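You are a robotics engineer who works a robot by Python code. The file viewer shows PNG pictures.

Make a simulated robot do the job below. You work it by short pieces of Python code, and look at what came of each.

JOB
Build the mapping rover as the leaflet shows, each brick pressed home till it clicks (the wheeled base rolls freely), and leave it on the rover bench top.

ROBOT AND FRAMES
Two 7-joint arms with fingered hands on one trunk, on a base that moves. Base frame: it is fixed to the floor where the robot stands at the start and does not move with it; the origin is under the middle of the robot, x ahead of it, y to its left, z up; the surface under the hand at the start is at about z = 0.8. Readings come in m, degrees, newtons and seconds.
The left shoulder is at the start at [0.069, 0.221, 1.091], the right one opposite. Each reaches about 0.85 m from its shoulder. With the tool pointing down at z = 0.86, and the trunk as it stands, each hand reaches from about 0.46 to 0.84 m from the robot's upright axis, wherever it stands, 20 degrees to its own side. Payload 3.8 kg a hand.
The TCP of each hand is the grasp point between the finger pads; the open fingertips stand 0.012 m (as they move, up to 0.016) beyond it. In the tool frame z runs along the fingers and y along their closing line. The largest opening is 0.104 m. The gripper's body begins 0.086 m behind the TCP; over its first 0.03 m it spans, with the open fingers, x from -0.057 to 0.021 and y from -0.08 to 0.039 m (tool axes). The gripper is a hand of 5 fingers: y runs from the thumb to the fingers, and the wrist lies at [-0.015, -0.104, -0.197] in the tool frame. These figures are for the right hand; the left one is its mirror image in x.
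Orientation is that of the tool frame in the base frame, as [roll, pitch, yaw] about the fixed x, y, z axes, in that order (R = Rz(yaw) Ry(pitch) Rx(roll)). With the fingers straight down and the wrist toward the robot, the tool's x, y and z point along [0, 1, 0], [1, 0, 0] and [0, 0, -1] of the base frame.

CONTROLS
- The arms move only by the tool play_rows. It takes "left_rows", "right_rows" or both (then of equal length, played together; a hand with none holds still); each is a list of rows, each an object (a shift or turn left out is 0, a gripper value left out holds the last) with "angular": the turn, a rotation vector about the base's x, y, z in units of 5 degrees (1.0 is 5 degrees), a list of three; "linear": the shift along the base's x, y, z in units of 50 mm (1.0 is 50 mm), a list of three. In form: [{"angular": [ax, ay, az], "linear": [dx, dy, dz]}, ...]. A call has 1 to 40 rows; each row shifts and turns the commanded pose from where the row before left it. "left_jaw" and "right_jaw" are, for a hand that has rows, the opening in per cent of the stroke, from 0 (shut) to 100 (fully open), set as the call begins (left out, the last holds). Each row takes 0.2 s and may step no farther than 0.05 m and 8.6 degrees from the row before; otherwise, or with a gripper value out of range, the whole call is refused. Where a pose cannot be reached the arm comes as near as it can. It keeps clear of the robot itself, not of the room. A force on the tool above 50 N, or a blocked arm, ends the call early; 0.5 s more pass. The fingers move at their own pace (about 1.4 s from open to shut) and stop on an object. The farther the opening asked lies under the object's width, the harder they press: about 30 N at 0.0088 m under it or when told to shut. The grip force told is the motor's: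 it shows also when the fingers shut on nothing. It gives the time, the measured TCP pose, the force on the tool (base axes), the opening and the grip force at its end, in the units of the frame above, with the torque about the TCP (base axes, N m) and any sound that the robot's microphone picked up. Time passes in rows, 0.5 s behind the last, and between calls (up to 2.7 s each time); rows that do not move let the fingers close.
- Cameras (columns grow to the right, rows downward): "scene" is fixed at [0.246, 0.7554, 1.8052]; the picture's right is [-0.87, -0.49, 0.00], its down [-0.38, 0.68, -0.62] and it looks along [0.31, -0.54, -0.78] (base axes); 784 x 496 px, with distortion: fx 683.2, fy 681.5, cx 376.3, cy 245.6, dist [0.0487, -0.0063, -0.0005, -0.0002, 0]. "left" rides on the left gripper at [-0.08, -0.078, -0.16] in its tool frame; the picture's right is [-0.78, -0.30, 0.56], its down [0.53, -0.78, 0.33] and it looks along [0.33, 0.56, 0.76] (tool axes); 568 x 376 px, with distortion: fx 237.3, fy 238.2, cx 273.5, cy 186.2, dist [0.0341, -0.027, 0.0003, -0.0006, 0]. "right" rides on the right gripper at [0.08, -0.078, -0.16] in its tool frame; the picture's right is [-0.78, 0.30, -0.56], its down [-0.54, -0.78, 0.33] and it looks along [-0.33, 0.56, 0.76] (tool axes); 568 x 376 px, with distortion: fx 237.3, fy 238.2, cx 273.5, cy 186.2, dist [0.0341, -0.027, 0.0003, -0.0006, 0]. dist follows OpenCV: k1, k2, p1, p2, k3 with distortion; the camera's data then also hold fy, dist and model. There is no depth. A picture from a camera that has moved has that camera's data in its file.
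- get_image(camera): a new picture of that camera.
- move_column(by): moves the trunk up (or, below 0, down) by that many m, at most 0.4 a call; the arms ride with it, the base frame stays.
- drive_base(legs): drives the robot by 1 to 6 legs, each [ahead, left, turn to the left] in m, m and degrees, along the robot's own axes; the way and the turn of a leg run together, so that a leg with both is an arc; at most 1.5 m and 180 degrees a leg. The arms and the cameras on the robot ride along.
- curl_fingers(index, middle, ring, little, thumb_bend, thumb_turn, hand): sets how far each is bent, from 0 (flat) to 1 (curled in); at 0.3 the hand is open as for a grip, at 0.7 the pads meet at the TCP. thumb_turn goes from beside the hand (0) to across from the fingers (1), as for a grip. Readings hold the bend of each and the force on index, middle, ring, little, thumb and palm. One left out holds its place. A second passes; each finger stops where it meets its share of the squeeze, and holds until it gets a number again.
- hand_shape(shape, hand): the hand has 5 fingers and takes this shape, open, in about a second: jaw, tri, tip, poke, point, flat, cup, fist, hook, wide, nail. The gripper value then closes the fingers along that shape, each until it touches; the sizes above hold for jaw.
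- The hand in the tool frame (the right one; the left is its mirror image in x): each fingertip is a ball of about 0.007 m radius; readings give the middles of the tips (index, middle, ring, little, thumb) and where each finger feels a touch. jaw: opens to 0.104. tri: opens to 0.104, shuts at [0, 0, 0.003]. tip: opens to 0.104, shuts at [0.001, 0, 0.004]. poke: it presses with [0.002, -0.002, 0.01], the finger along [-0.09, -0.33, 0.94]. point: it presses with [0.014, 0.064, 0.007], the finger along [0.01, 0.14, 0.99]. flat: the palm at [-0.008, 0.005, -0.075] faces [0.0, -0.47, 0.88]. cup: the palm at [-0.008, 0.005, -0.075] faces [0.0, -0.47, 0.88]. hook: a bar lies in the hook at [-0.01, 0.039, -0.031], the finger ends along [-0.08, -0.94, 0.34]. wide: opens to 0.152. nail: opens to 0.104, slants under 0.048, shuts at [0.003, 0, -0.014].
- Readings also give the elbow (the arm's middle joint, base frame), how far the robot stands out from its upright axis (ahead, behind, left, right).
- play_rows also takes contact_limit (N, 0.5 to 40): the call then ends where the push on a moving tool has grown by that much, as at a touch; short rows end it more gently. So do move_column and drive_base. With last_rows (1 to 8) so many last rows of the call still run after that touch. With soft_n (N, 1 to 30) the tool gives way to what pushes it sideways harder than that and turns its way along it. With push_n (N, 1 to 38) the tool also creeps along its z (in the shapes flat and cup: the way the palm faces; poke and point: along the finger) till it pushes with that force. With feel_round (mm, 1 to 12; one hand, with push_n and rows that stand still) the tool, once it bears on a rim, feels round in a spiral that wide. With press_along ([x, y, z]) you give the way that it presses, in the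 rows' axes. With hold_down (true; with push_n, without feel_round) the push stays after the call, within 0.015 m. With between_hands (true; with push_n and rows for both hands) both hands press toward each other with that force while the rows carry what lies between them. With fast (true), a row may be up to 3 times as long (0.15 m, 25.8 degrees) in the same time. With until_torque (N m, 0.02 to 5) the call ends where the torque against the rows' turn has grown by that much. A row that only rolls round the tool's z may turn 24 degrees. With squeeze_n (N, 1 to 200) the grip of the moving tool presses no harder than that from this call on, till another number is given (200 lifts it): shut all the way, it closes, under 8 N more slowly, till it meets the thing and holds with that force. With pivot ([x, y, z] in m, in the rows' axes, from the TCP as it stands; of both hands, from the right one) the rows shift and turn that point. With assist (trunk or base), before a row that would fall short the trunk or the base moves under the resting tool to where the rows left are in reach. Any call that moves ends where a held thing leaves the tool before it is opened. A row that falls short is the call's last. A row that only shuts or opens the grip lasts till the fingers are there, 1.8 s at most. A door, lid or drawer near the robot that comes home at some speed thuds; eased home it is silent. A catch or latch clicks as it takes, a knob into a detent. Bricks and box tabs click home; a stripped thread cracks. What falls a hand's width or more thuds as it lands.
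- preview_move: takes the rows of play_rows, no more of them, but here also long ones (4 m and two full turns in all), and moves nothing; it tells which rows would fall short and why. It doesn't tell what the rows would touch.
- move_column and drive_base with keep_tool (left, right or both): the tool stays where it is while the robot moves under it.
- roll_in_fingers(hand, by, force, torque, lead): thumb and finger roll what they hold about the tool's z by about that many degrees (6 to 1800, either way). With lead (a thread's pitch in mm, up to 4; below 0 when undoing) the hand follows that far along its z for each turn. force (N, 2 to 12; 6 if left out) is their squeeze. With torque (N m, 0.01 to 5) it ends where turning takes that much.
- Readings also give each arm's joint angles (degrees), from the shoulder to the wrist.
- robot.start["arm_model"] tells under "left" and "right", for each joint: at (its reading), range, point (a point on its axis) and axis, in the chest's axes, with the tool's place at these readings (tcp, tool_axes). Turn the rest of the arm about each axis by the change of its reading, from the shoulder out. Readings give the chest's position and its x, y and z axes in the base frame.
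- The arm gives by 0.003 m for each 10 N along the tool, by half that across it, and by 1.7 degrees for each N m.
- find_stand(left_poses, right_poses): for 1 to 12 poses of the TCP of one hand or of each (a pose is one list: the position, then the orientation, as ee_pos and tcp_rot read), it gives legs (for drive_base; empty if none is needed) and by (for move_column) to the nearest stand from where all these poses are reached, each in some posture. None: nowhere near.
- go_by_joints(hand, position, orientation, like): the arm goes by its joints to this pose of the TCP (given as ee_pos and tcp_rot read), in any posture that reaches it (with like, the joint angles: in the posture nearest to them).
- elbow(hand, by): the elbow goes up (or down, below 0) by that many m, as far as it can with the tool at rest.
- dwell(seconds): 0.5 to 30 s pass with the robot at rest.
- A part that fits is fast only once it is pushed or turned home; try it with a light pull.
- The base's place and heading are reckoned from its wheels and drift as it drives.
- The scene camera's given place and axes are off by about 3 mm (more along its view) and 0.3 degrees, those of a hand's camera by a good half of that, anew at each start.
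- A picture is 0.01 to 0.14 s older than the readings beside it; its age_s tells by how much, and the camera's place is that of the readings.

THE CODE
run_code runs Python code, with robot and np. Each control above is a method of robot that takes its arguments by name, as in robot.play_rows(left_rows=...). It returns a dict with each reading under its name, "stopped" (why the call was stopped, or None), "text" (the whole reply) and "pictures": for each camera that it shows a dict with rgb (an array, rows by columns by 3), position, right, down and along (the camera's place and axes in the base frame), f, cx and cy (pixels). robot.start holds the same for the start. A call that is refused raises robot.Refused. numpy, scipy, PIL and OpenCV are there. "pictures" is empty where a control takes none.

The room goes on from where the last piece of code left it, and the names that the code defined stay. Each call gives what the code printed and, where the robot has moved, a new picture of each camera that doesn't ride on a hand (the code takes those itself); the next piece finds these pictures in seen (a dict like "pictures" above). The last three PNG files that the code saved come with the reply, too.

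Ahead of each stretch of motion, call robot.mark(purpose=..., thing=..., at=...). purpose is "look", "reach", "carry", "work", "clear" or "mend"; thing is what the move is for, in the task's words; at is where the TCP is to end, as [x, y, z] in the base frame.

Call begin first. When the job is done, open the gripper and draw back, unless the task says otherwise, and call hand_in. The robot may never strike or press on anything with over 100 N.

Request:
begin()

```text
The code runs in /workdir/runs/start0.
t: 0.0
left_ee_pos: [0.5139, 0.2074, 1.0202]
left_tcp_rot: [180.0, -0.1, 90.0]
left_ft_force: [-0.3, 0.2, -0.1]
left_torque: [0.0, -0.03, 0.02]
left_opening: 0.1037
left_finger_force: 0.0
left_shape: jaw
left_bend: [0.3, 0.3, 0.3, 0.3, 0.3, 0.97]
left_finger forces: [0.1, 0.0, 0.0, 0.0, 0.0, 0.1]
left_fingertips: [[-0.0057, 0.0581, 0.0029], [0.0113, 0.0591, 0.0049], [0.0281, 0.0603, -0.0001], [0.0419, 0.0574, -0.0188], [0.0003, -0.0585, 0.0025]]
left_joint angles: [66.1, 40.2, -23.3, 120.0, 47.9, -112.9, 39.3]
left_elbow: [0.2712, 0.4011, 0.9782]
right_ee_pos: [0.5496, -0.1968, 1.0514]
right_tcp_rot: [180.0, 0.1, 90.0]
right_ft_force: [-0.2, -0.4, -0.6]
right_torque: [-0.01, 0.0, 0.0]
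right_opening: 0.1038
right_finger_force: 0.1
right_shape: jaw
right_bend: [0.3, 0.3, 0.3, 0.3, 0.3, 0.97]
right_finger forces: [0.0, 0.0, 0.1, 0.0, 0.0, 0.0]
right_fingertips: [[0.0063, 0.0572, 0.0035], [-0.0107, 0.0581, 0.0042], [-0.0284, 0.0594, -0.0001], [-0.0428, 0.0566, -0.0197], [-0.0005, -0.0589, 0.0021]]
right_joint angles: [86.5, 47.2, -43.8, 109.4, -120.5, 102.3, -135.3]
right_elbow: [0.2818, -0.4211, 1.0583]
trunk travel left (down, up): [-0.175, 0.281]
robot x, y, heading: [0.0002, -0.001, -0.2]
stands out: [0.626, 0.316, 0.479, 0.501]
chest position: [0.0303, -0.0003, 1.0988]
chest axes: [[0.9785, 0.0, -0.2062], [0.0, 1.0, 0.0], [0.2062, 0.0, 0.9785]]
at 0 s; pictures: scene
```

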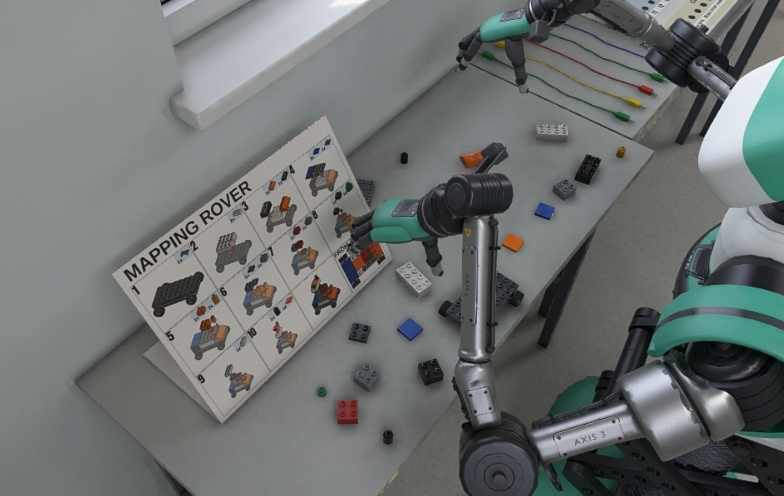

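```python
from PIL import Image
import cv2
print(robot.start.keys())
print(robot.start['arm_model'])
def save(p,name,scale=1):
    im=Image.fromarray(p['rgb'])
    if scale!=1: im=im.resize((int(im.width*scale),int(im.height*scale)),Image.LANCZOS)
    im.save(name)
P={}
for c in ['scene','left','right']:
    r=robot.get_image(camera=c)
    p=r['pictures'][c]; P[c]=p
    print({k:v for k,v in p.items() if k!='rgb'})
    save(p,c+'.png',2)
```

```text
dict_keys(['stopped', 'text', 't', 'left_ee_pos', 'left_tcp_rot', 'left_ft_force', 'left_torque', 'left_opening', 'left_finger_force', 'left_shape', 'left_bend', 'left_finger forces', 'left_fingertips', 'left_joint angles', 'left_elbow', 'right_ee_pos', 'right_tcp_rot', 'right_ft_force', 'right_torque', 'right_opening', 'right_finger_force', 'right_shape', 'right_bend', 'right_finger forces', 'right_fingertips', 'right_joint angles', 'right_elbow', 'trunk travel left (down, up)', 'robot x, y, heading', 'stands out', 'chest position', 'chest axes', 'pictures', 'arm_model'])
{'left': {'at': [66.05, 40.21, -23.25, 119.97, 47.86, -112.85, 39.31], 'range': [[-66.0, 170.0], [-23.0, 147.0], [-147.0, 147.0], [2.0, 144.0], [-164.0, 164.0], [-115.0, 115.0], [-172.0, 172.0]], 'point': [[0.0396, 0.1521, 0.0002], [0.0396, 0.2211, 0.0002], [0.1008, 0.2777, -0.0269], [0.2614, 0.4007, -0.0685], [0.3067, 0.3515, 0.0177], [0.3459, 0.2214, 0.1944], [0.3874, 0.2214, 0.1583]], 'axis': [[0.0, -1.0, 0.0], [0.4057, 0.0, 0.914], [-0.698, -0.6456, 0.3098], [0.382, -0.7016, -0.6015], [-0.176, 0.5837, -0.7927], [-0.4164, -0.7738, -0.4773], [-0.7536, 0.0001, 0.6574]], 'slides': [False, False, False, False, False, False, False], 'tcp': [0.4888, 0.2063, 0.023], 'tool_axes': [[0.0, 1.0, -0.0001], [0.9785, 0.0, 0.2062], [0.2062, -0.0001, -0.9785]]}, 'right':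 {'at': [86.46, 47.23, -43.82, 109.35, -120.46, 102.33, -135.34], 'range': [[-66.0, 170.0], [-23.0, 147.0], [-147.0, 147.0], [2.0, 144.0], [-164.0, 164.0], [-115.0, 115.0], [-172.0, 172.0]], 'point': [[0.0396, -0.1521, 0.0002], [0.0396, -0.2211, 0.0002], [0.099, -0.2854, -0.0035], [0.2539, -0.4216, 0.0084], [0.3092, -0.3654, 0.0836], [0.3752, -0.2122, 0.2317], [0.4167, -0.2122, 0.1955]], 'axis': [[0.0, -1.0, 0.0], [-0.0615, 0.0, -0.9981], [0.6778, -0.7341, -0.0418], [-0.486, -0.4899, 0.7237], [0.2959, 0.6869, 0.6638], [-0.4624, 0.7111, -0.5296], [0.7533, 0.0001, -0.6576]], 'slides': [False, False, False, False, False, False, False], 'tcp': [0.5181, -0.1971, 0.0602], 'tool_axes': [[-0.0003, 1.0, -0.0002], [0.9786, 0.0003, 0.2059], [0.2059, -0.0001, -0.9786]]}}
{'position': array([0.246 , 0.7554, 1.8052]), 'right': array([-0.8708, -0.4916,  0.    ]), 'down': array([-0.3845,  0.681 , -0.6232]), 'along': array([ 0.3064, -0.5427, -0.7821]), 'f': 683.2, 'cx': 376.3, 'cy': 245.6, 'fy': 681.5, 'dist': array([ 0.0487, -0.0063, -0.0005, -0.0002,  0.    ]), 'model': 'radial', 'age_s': 0.089}
{'position': array([0.4368, 0.127 , 1.1793]), 'right': array([-0.2957, -0.7765, -0.5564]), 'down': array([-0.777 ,  0.5344, -0.3328]), 'along': array([ 0.5558,  0.3339, -0.7613]), 'f': 237.3, 'cx': 273.5, 'cy': 186.2, 'fy': 238.2, 'dist': array([ 0.0341, -0.027 ,  0.0003, -0.0006,  0.    ]), 'model': 'radial', 'age_s': 0.035}
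{'position': array([ 0.4715, -0.1194,  1.2111]), 'right': array([ 0.2977, -0.7759,  0.5563]), 'down': array([-0.7757, -0.5363, -0.3328]), 'along': array([ 0.5565, -0.3324, -0.7615]), 'f': 237.3, 'cx': 273.5, 'cy': 186.2, 'fy': 238.2, 'dist': array([ 0.0341, -0.027 ,  0.0003, -0.0006,  0.    ]), 'model': 'radial', 'age_s': 0.049}
at 0 s; pictures: scene.png, left.png, right.png
```

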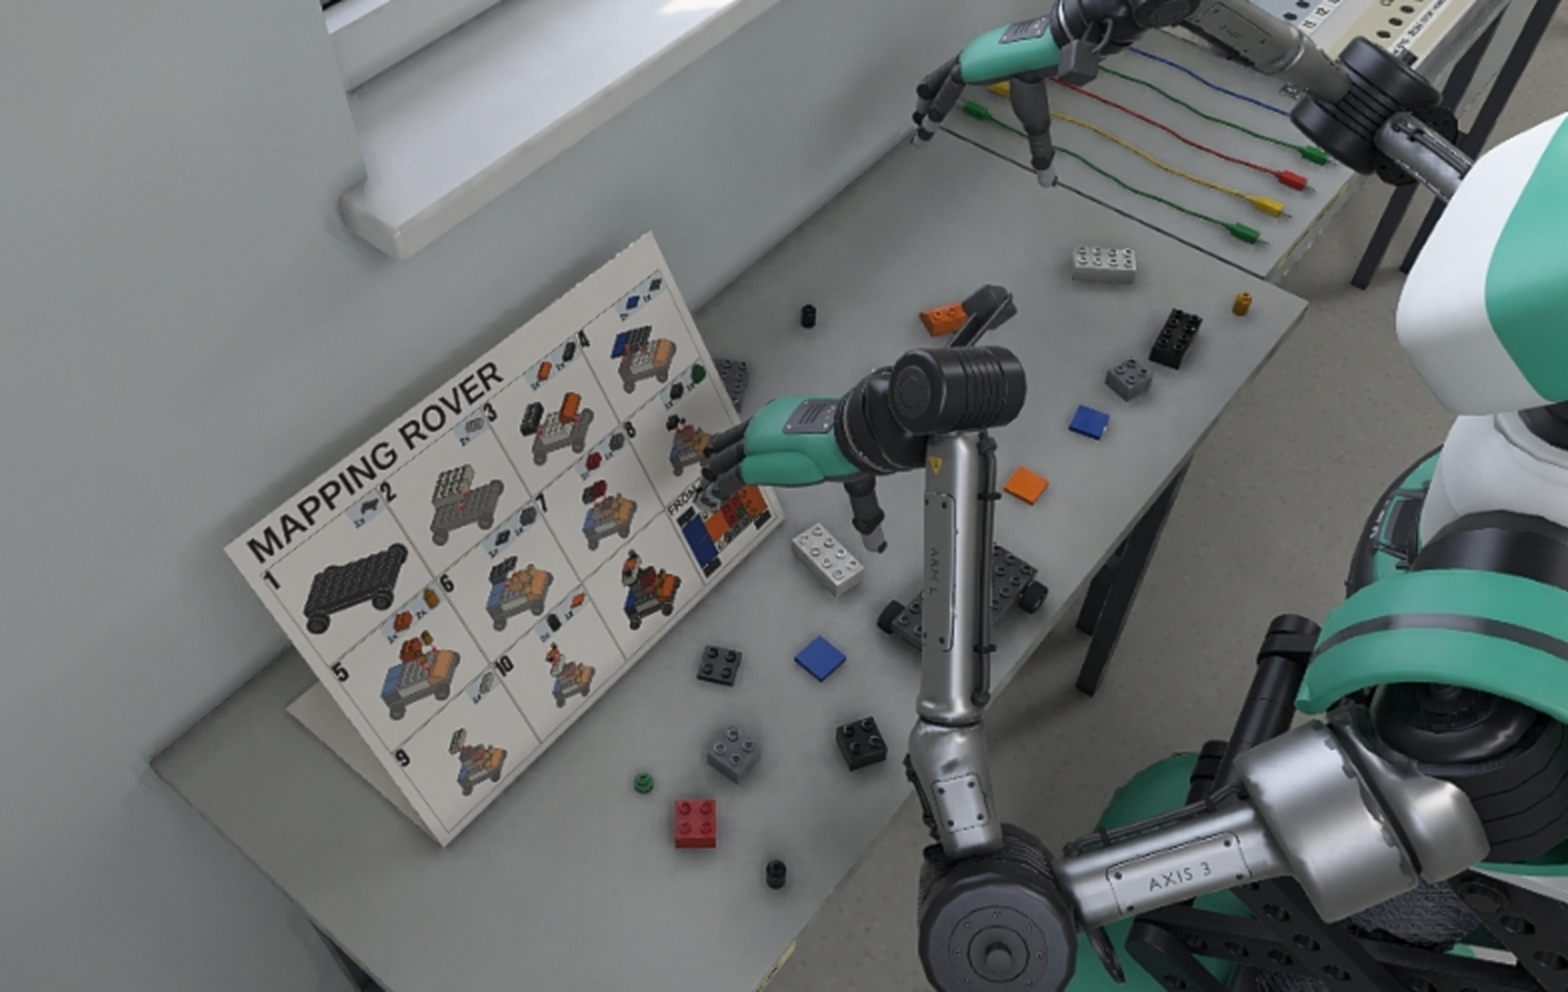

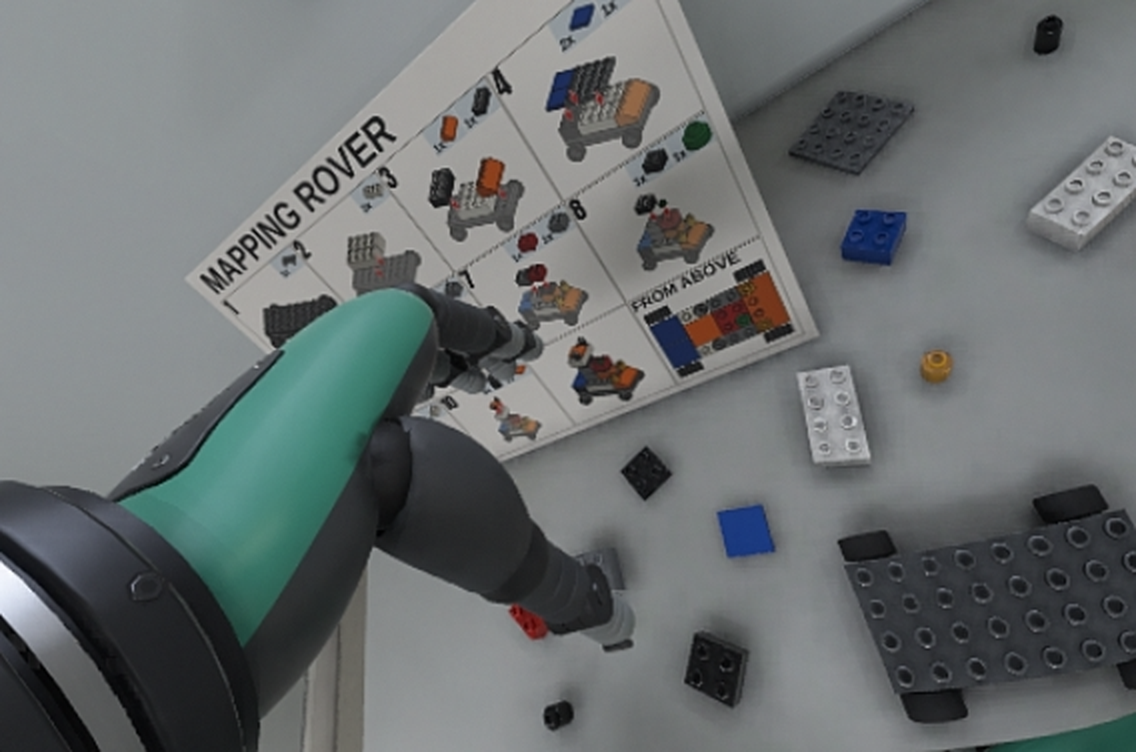

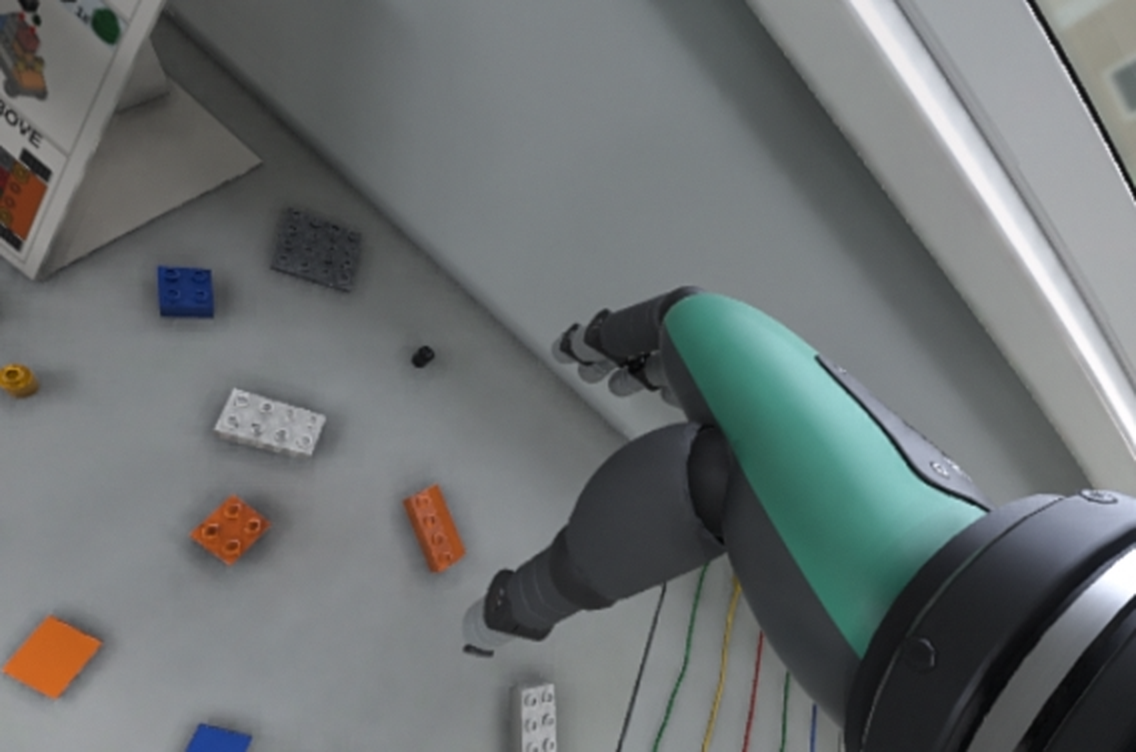

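```python
from scipy.spatial.transform import Rotation as Rot
def KD(p):
    return np.array([[p['f'],0,p['cx']],[0,p['fy'],p['cy']],[0,0,1.]]), np.array(p['dist'],float)
def Rc(p):
    M=np.array([p['right'],p['down'],p['along']],float)
    u,s,vt=np.linalg.svd(M); return u@vt
def proj(p,X):
    X=np.atleast_2d(np.array(X,float))
    c=(X-p['position'])@Rc(p).T
    x=c[:,0]/c[:,2]; y=c[:,1]/c[:,2]
    k1,k2,p1,p2,k3=p['dist']
    r2=x*x+y*y; d=1+k1*r2+k2*r2*r2+k3*r2**3
    xd=x*d+2*p1*x*y+p2*(r2+2*x*x); yd=y*d+p1*(r2+2*y*y)+2*p2*x*y
    return np.stack([p['f']*xd+p['cx'],p['fy']*yd+p['cy']],1)
def ray(p,uv):
    K,D=KD(p)
    n=cv2.undistortPointsIter(np.array(uv,float).reshape(-1,1,2),K,D,None,None,(cv2.TERM_CRITERIA_COUNT|cv2.TERM_CRITERIA_EPS,50,1e-9)).reshape(-1,2)
    d=np.c_[n,np.ones(len(n))]@Rc(p)
    return d/np.linalg.norm(d,axis=1,keepdims=True)
def onz(p,uv,z):
    d=ray(p,uv); t=(z-p['position'][2])/d[:,2]
    return p['position']+d*t[:,None]
def tri(obs):
    A=np.zeros((3,3));b=np.zeros(3)
    for p,uv in obs:
        d=ray(p,uv)[0]; M=np.eye(3)-np.outer(d,d); A+=M; b+=M@p['position']
    X=np.linalg.solve(A,b)
    return X,[np.round(proj(p,X)[0]-uv,1) for p,uv in obs]
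def snap(c,n=1):
    ims=[]
    for i in range(n):
        p=robot.get_image(camera=c)['pictures'][c]; ims.append(p['rgb'].astype(np.float32))
    p=dict(p); p['rgb']=np.clip(np.mean(ims,0)+.5,0,255).astype(np.uint8); return p
def warp(p,O,U,V,w,h):
    g=np.mgrid[0:h,0:w]
    X=np.array(O)+g[1].reshape(-1,1)*np.array(U)+g[0].reshape(-1,1)*np.array(V)
    uv=proj(p,X).astype(np.float32)
    return cv2.remap(p['rgb'],uv[:,0].reshape(h,w),uv[:,1].reshape(h,w),cv2.INTER_CUBIC)
for c in P: P[c]=snap(c,6)
S,L,Rr=P['scene'],P['left'],P['right']
h=lambda x,y:np.array([(x-.5)/2,(y-.5)/2])
print(tri([(S,h(224,548)),(L,h(185,278))]))
print(tri([(S,h(784,521)),(L,h(819,336)),(Rr,h(35,279))]))
print(tri([(S,h(820,657)),(L,h(746,531))]))
print(tri([(S,h(1026,485)),(Rr,h(53,657))]))
print(tri([(S,h(808,315)),(L,h(1047,35)),(Rr,h(423,356))]))
print(onz(S,[h(444,847),h(784,521)],0.8))
```

```text
(array([0.81654973, 0.45829853, 1.06743717]), [array([0.1, 0.4]), array([-0.1, -0.3])])
(array([0.5970075 , 0.07386382, 0.80002604]), [array([0.4, 0.1]), array([0.3, 0.7]), array([ 1. , -1.1])])
(array([0.49804182, 0.19077109, 0.80520475]), [array([0.6, 0.3]), array([-0.6, -0.7])])
(array([ 0.41632584, -0.07616153,  0.80105614]), [array([1.9, 0.1]), array([ 1.2, -3.4])])
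(array([ 0.70198937, -0.16912399,  0.80729275]), [array([0.2, 0.5]), array([1. , 0.1]), array([ 0.5, -0.9])])
[[0.67482291 0.4832458  0.8       ]
 [0.59783547 0.07407108 0.8       ]]
at 0 s; pictures: none, as the robot has not moved
```

```python
TL=np.array([0.8165,0.4583,1.0674]); BR=np.array([0.597,0.0739,0.800]); BL=np.array([0.6745,0.4832,0.800])
U=BR-BL; V=BL-TL
print(np.linalg.norm(U),np.linalg.norm(V),U@V)
W_,H_=1640,1200
def leaf(p,name,x0=0,x1=1,y0=0,y1=1,w=1640):
    hh=int(w*(y1-y0)*np.linalg.norm(V)/((x1-x0)*np.linalg.norm(U)))
    im=warp(p,TL+U*x0+V*y0,U*(x1-x0)/w,V*(y1-y0)/hh,w,hh)
    Image.fromarray(im).save(name); return im
leaf(S,'lS.png'); leaf(L,'lL.png');
```

```text
0.41657261071750745 0.3037873763012544 0.0008134299999999891
at 0 s; pictures: lS.png, lL.png
```

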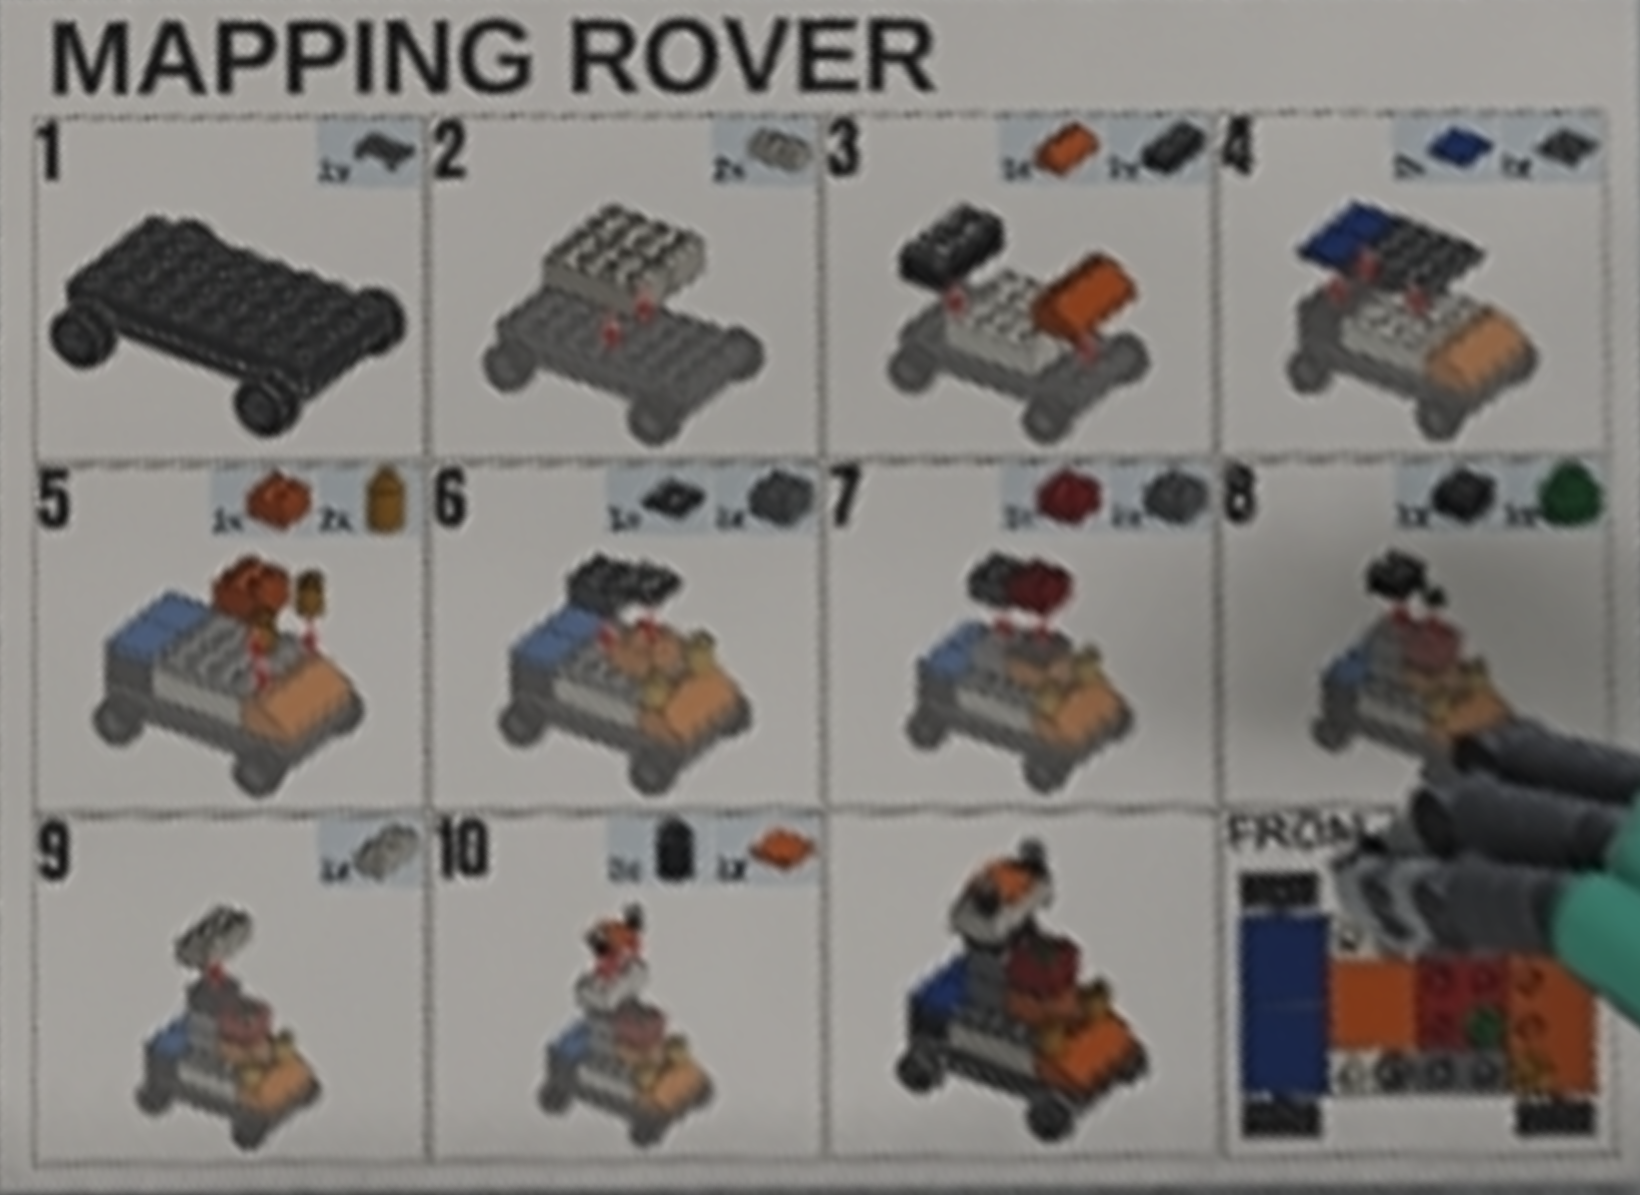

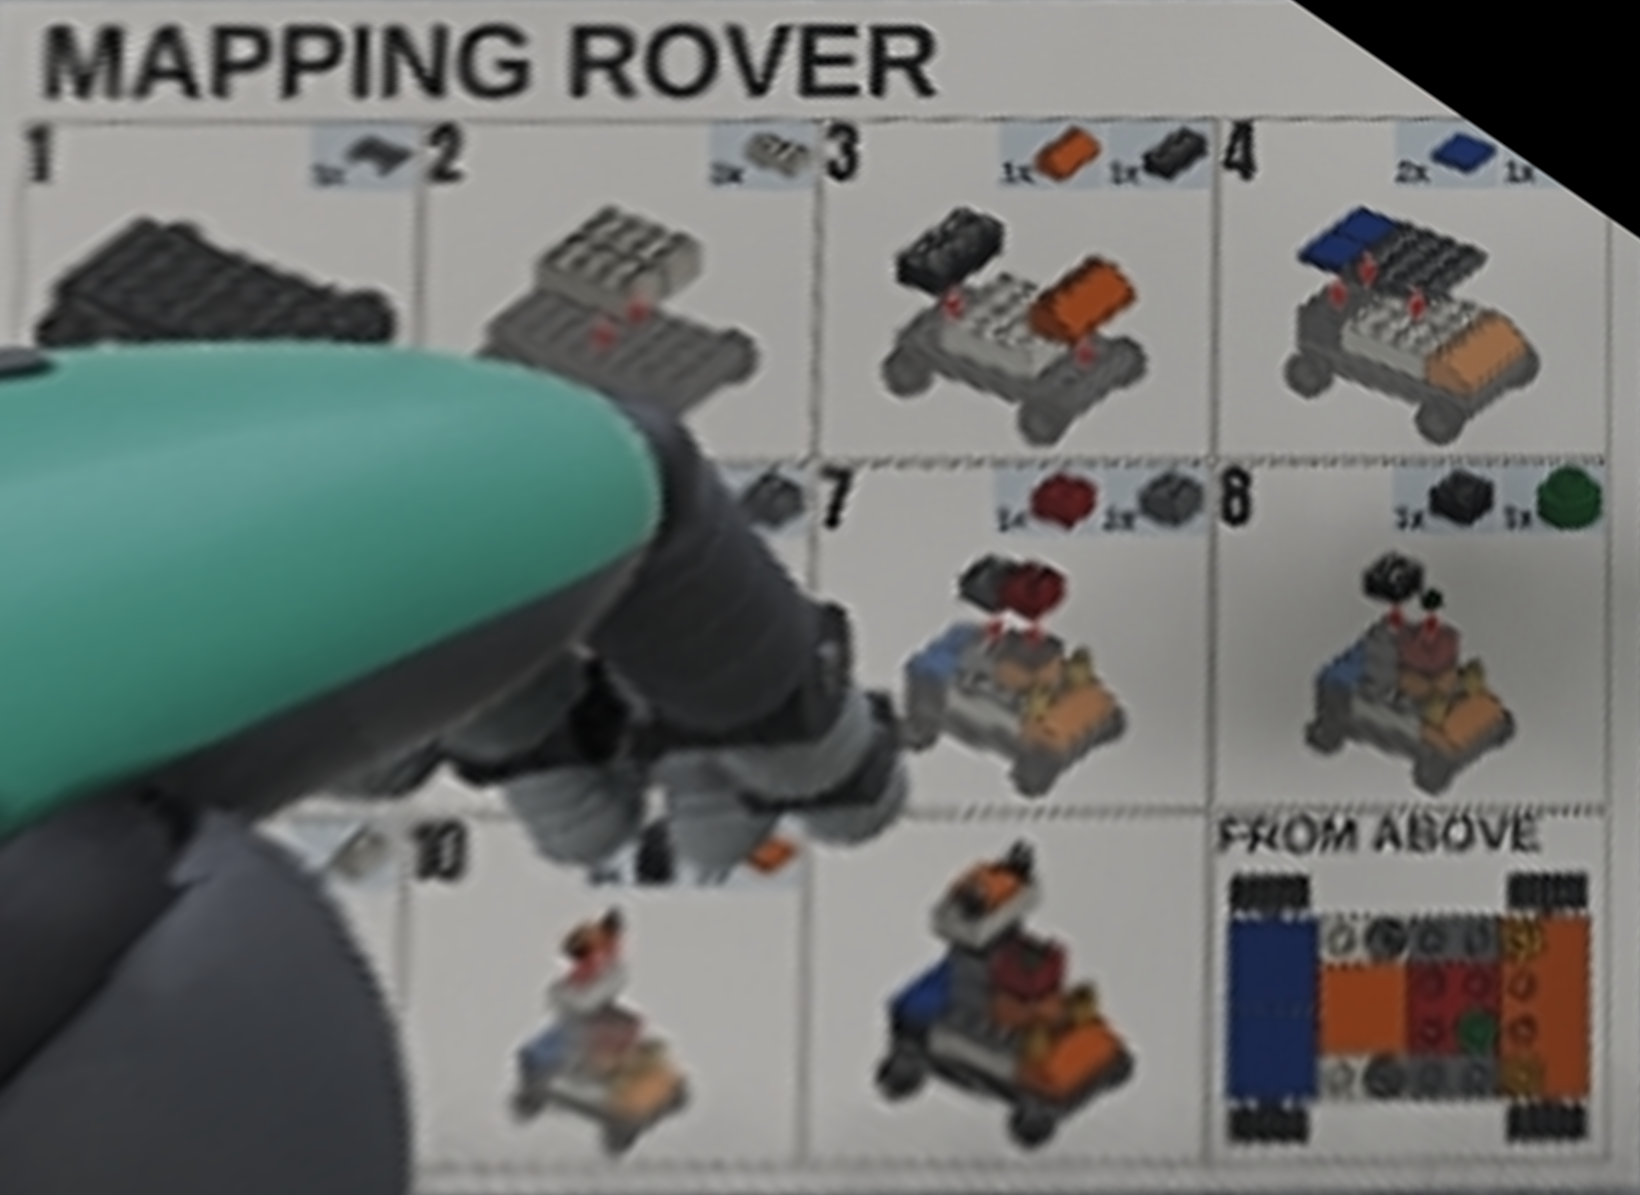

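```python
def top(p,name,z,x0,x1,y0,y1,res=0.0005,grid=0.05,gain=1.0):
    # image: up = +x, right = -y
    w=int((y1-y0)/res); hh=int((x1-x0)/res)
    im=warp(p,[x1,y1,z],[0,-res,0],[-res,0,0],w,hh)
    if gain!=1: im=(255*(im/255.)**(1/gain)).astype(np.uint8)
    im=np.ascontiguousarray(im)
    if grid:
        for x in np.arange(np.ceil(x0/grid)*grid,x1,grid):
            r=int(round((x1-x)/res)); cv2.line(im,(0,r),(12,r),(255,255,0),1); cv2.putText(im,'%.3f'%x,(14,r+4),0,0.4,(255,255,0),1)
            for y in np.arange(np.ceil(y0/grid)*grid,y1,grid):
                cv2.drawMarker(im,(int(round((y1-y)/res)),r),(255,255,0),cv2.MARKER_CROSS,5,1)
        for y in np.arange(np.ceil(y0/grid)*grid,y1,grid):
            c=int(round((y1-y)/res)); cv2.line(im,(c,0),(c,12),(255,255,0),1); cv2.putText(im,'%.3f'%y,(c-20,24),0,0.4,(255,255,0),1)
    if name: Image.fromarray(im).save(name)
    return im
top(S,'tS.png',0.815,0.25,0.85,-0.55,0.55,0.00065); top(L,'tL.png',0.815,0.25,0.85,-0.55,0.55,0.00065); top(Rr,'tR.png',0.815,0.25,0.85,-0.55,0.55,0.00065);
```

```text
at 0 s; pictures: tS.png, tL.png, tR.png
```

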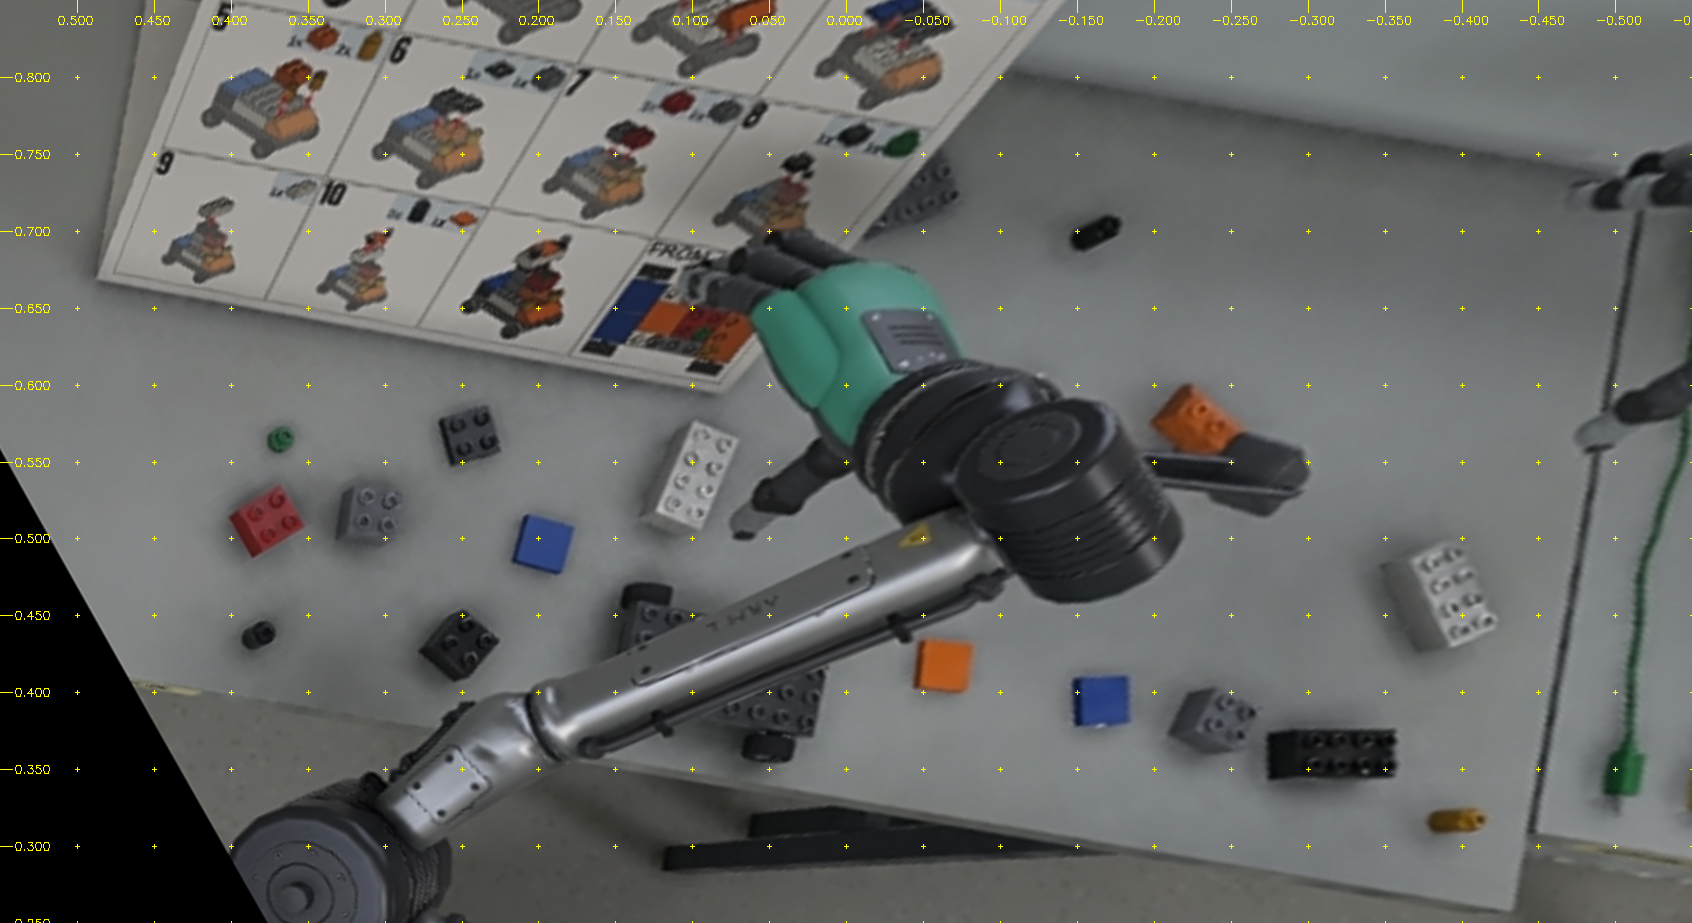

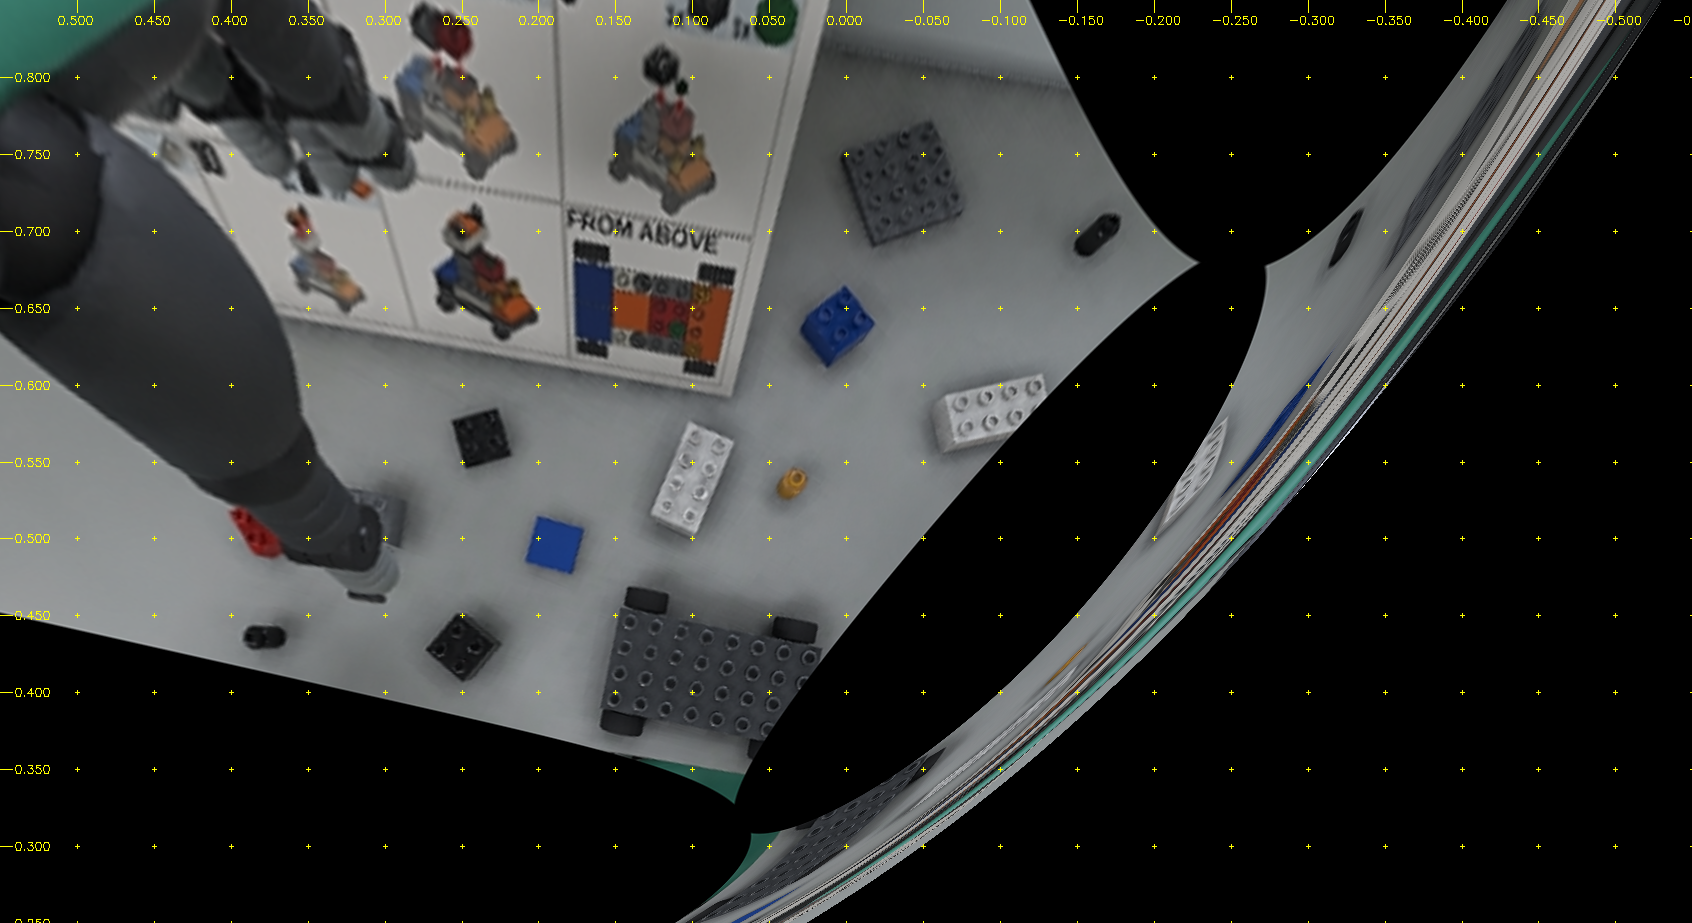

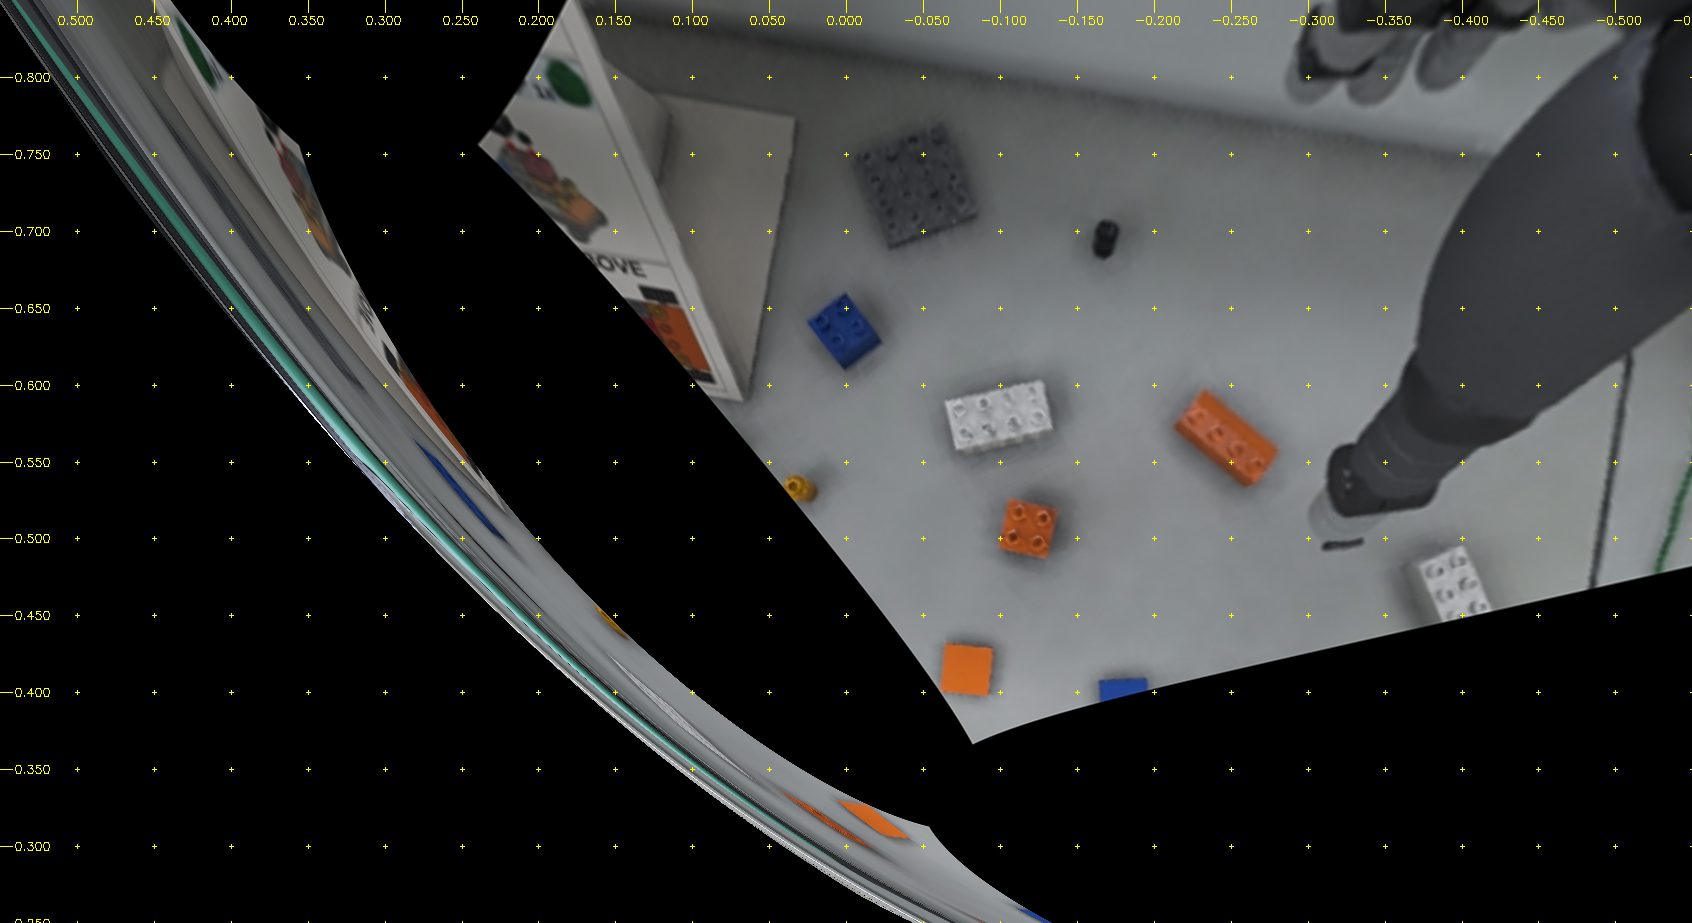

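```python
import time, os
print(os.cpu_count())
AM=robot.start['arm_model']
def Rt(psi,tilt_x=0,tilt_y=0):
    return Rot.from_euler('xyz',[180,0,90+psi],degrees=True).as_matrix()@Rot.from_euler('xy',[tilt_x,tilt_y],degrees=True).as_matrix()
def eul(R): return Rot.from_matrix(R).as_euler('xyz',degrees=True)
def fk(hand,q,chest_p,chest_R,full=False):
    m=AM[hand]; R=np.eye(3); t=np.zeros(3); pts=[];axs=[]
    for i in range(7):
        a=np.array(m['axis'][i]);a=a/np.linalg.norm(a); p=np.array(m['point'][i])
        pts.append(R@p+t); axs.append(R@a)
        Ri=Rot.from_rotvec(a*np.radians(q[i]-m['at'][i])).as_matrix()
        t=t+R@(p-Ri@p); R=R@Ri
    pos=chest_p+chest_R@(R@np.array(m['tcp'])+t); Ro=chest_R@R@np.array(m['tool_axes']).T
    if full: return pos,Ro,chest_p+np.array(pts)@chest_R.T,np.array(axs)@chest_R.T
    return pos,Ro
cp=np.array(robot.start['chest position']); cR=np.array(robot.start['chest axes']).T
print(fk('left',AM['left']['at'],cp,cR))
for hand in ['left','right']:
  for psi in [-100,-55,-10,35,80]:
    pose=[0.412,0.082,0.84]+list(eul(Rt(psi)))
    r=robot.find_stand(**{hand+'_poses':[pose]})
    print(hand,psi,r['text'])
```

```text
2
(array([0.5133334 , 0.206     , 1.02051494]), array([[-2.0620000e-05,  9.9998069e-01, -8.7578389e-18],
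       [ 1.0000000e+00,  0.0000000e+00, -1.0000000e-04],
       [-9.7850000e-05,  8.7578389e-18, -9.9998069e-01]]))
left -100 legs: []
by: 0.0
left -55 legs: []
by: 0.0
left -10 legs: []
by: 0.0
left 35 legs: []
by: 0.0
left 80 legs: []
by: 0.0
right -100 legs: [[0.0, 0.075, 0.0]]
by: 0.0
right -55 legs: []
by: 0.0
right -10 legs: []
by: 0.0
right 35 legs: []
by: 0.0
right 80 legs: []
by: 0.0
at 0 s; pictures: scene
```

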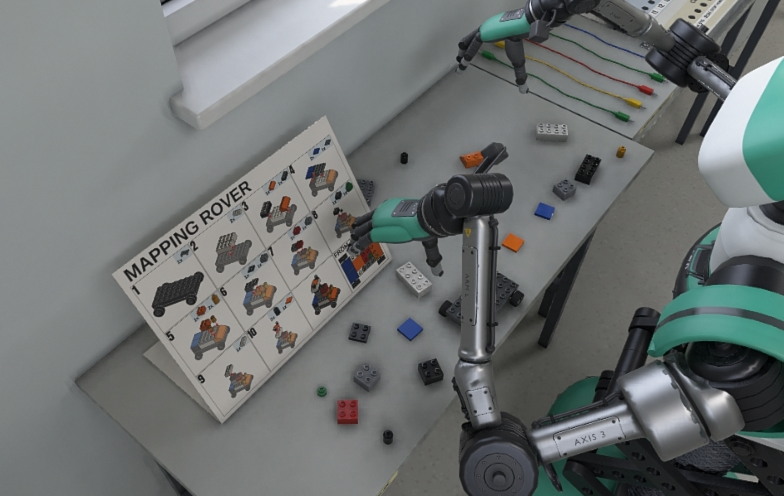

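```python
def rows_between(p0,R0,p1,R1,n):
    rv=Rot.from_matrix(R1@R0.T).as_rotvec(degrees=True)
    return [{'linear':list((np.array(p1)-p0)/n/0.05),'angular':list(rv/n/5)} for i in range(n)]
st=robot.start
def cur(hand,s=None):
    s=s or st
    return np.array(s[hand+'_ee_pos']),Rot.from_euler('xyz',s[hand+'_tcp_rot'],degrees=True).as_matrix()
for hand in ['left','right']:
  p0,R0=cur(hand)
  for psi in [-100,-55,-10,35,80]:
    rows=rows_between(p0,R0,[0.412,0.082,0.93],Rt(psi),10)+rows_between(np.array([0.412,0.082,0.93]),Rt(psi),[0.412,0.082,0.84],Rt(psi),3)
    r=robot.preview_move(**{hand+'_rows':rows})
    print(hand,psi,r['text'])
```

```text
left -100 every row is in reach
left fingertips at the last pose, as now bent (base frame): [[0.395, 0.025, 0.838], [0.412, 0.021, 0.837], [0.428, 0.017, 0.841], [0.444, 0.018, 0.86], [0.421, 0.139, 0.839]]
left -55 every row is in reach
left fingertips at the last pose, as now bent (base frame): [[0.439, 0.03, 0.838], [0.454, 0.039, 0.837], [0.468, 0.048, 0.841], [0.479, 0.059, 0.86], [0.377, 0.13, 0.839]]
left -10 every row is in reach
left fingertips at the last pose, as now bent (base frame): [[0.467, 0.065, 0.838], [0.471, 0.082, 0.837], [0.475, 0.099, 0.841], [0.475, 0.114, 0.86], [0.353, 0.092, 0.839]]
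left 35 every row is in reach
left fingertips at the last pose, as now bent (base frame): [[0.462, 0.11, 0.838], [0.453, 0.124, 0.837], [0.444, 0.139, 0.841], [0.433, 0.149, 0.86], [0.363, 0.048, 0.839]]
left 80 every row is in reach
left fingertips at the last pose, as now bent (base frame): [[0.427, 0.137, 0.838], [0.411, 0.141, 0.837], [0.394, 0.145, 0.841], [0.379, 0.145, 0.86], [0.401, 0.023, 0.839]]
right -100 right hand would fall short: row 10, 11 (row 10: the arm would meet the other arm; short by 0.021 m and 6.0 degrees; the last pose is in reach with the trunk moved by -0.05 m; with assist the robot looks for a place from which the rows are in reach)
right fingertips at the last pose, as now bent (base frame): [[0.407, 0.024, 0.837], [0.39, 0.026, 0.836], [0.374, 0.029, 0.84], [0.359, 0.033, 0.859], [0.422, 0.14, 0.838]]
right -55 every row is in reach
right fingertips at the last pose, as now bent (base frame): [[0.45, 0.038, 0.837], [0.436, 0.027, 0.836], [0.422, 0.017, 0.84], [0.409, 0.01, 0.859], [0.378, 0.13, 0.838]]
right -10 every row is in reach
right fingertips at the last pose, as now bent (base frame): [[0.47, 0.078, 0.837], [0.468, 0.061, 0.836], [0.465, 0.044, 0.84], [0.46, 0.03, 0.859], [0.353, 0.092, 0.838]]
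right 35 every row is in reach
right fingertips at the last pose, as now bent (base frame): [[0.455, 0.12, 0.837], [0.466, 0.107, 0.836], [0.476, 0.093, 0.84], [0.483, 0.079, 0.859], [0.363, 0.048, 0.838]]
right 80 right hand would fall short: row 10 (row 10: joint 7 at its end (1 is at the shoulder); short by 0.02 m and 5.0 degrees; another posture of the arm reaches the last pose; with assist the robot looks for a place from which the rows are in reach)
right fingertips at the last pose, as now bent (base frame): [[0.416, 0.14, 0.837], [0.432, 0.138, 0.836], [0.449, 0.135, 0.84], [0.464, 0.131, 0.859], [0.401, 0.024, 0.838]]
at 0 s; pictures: scene
```

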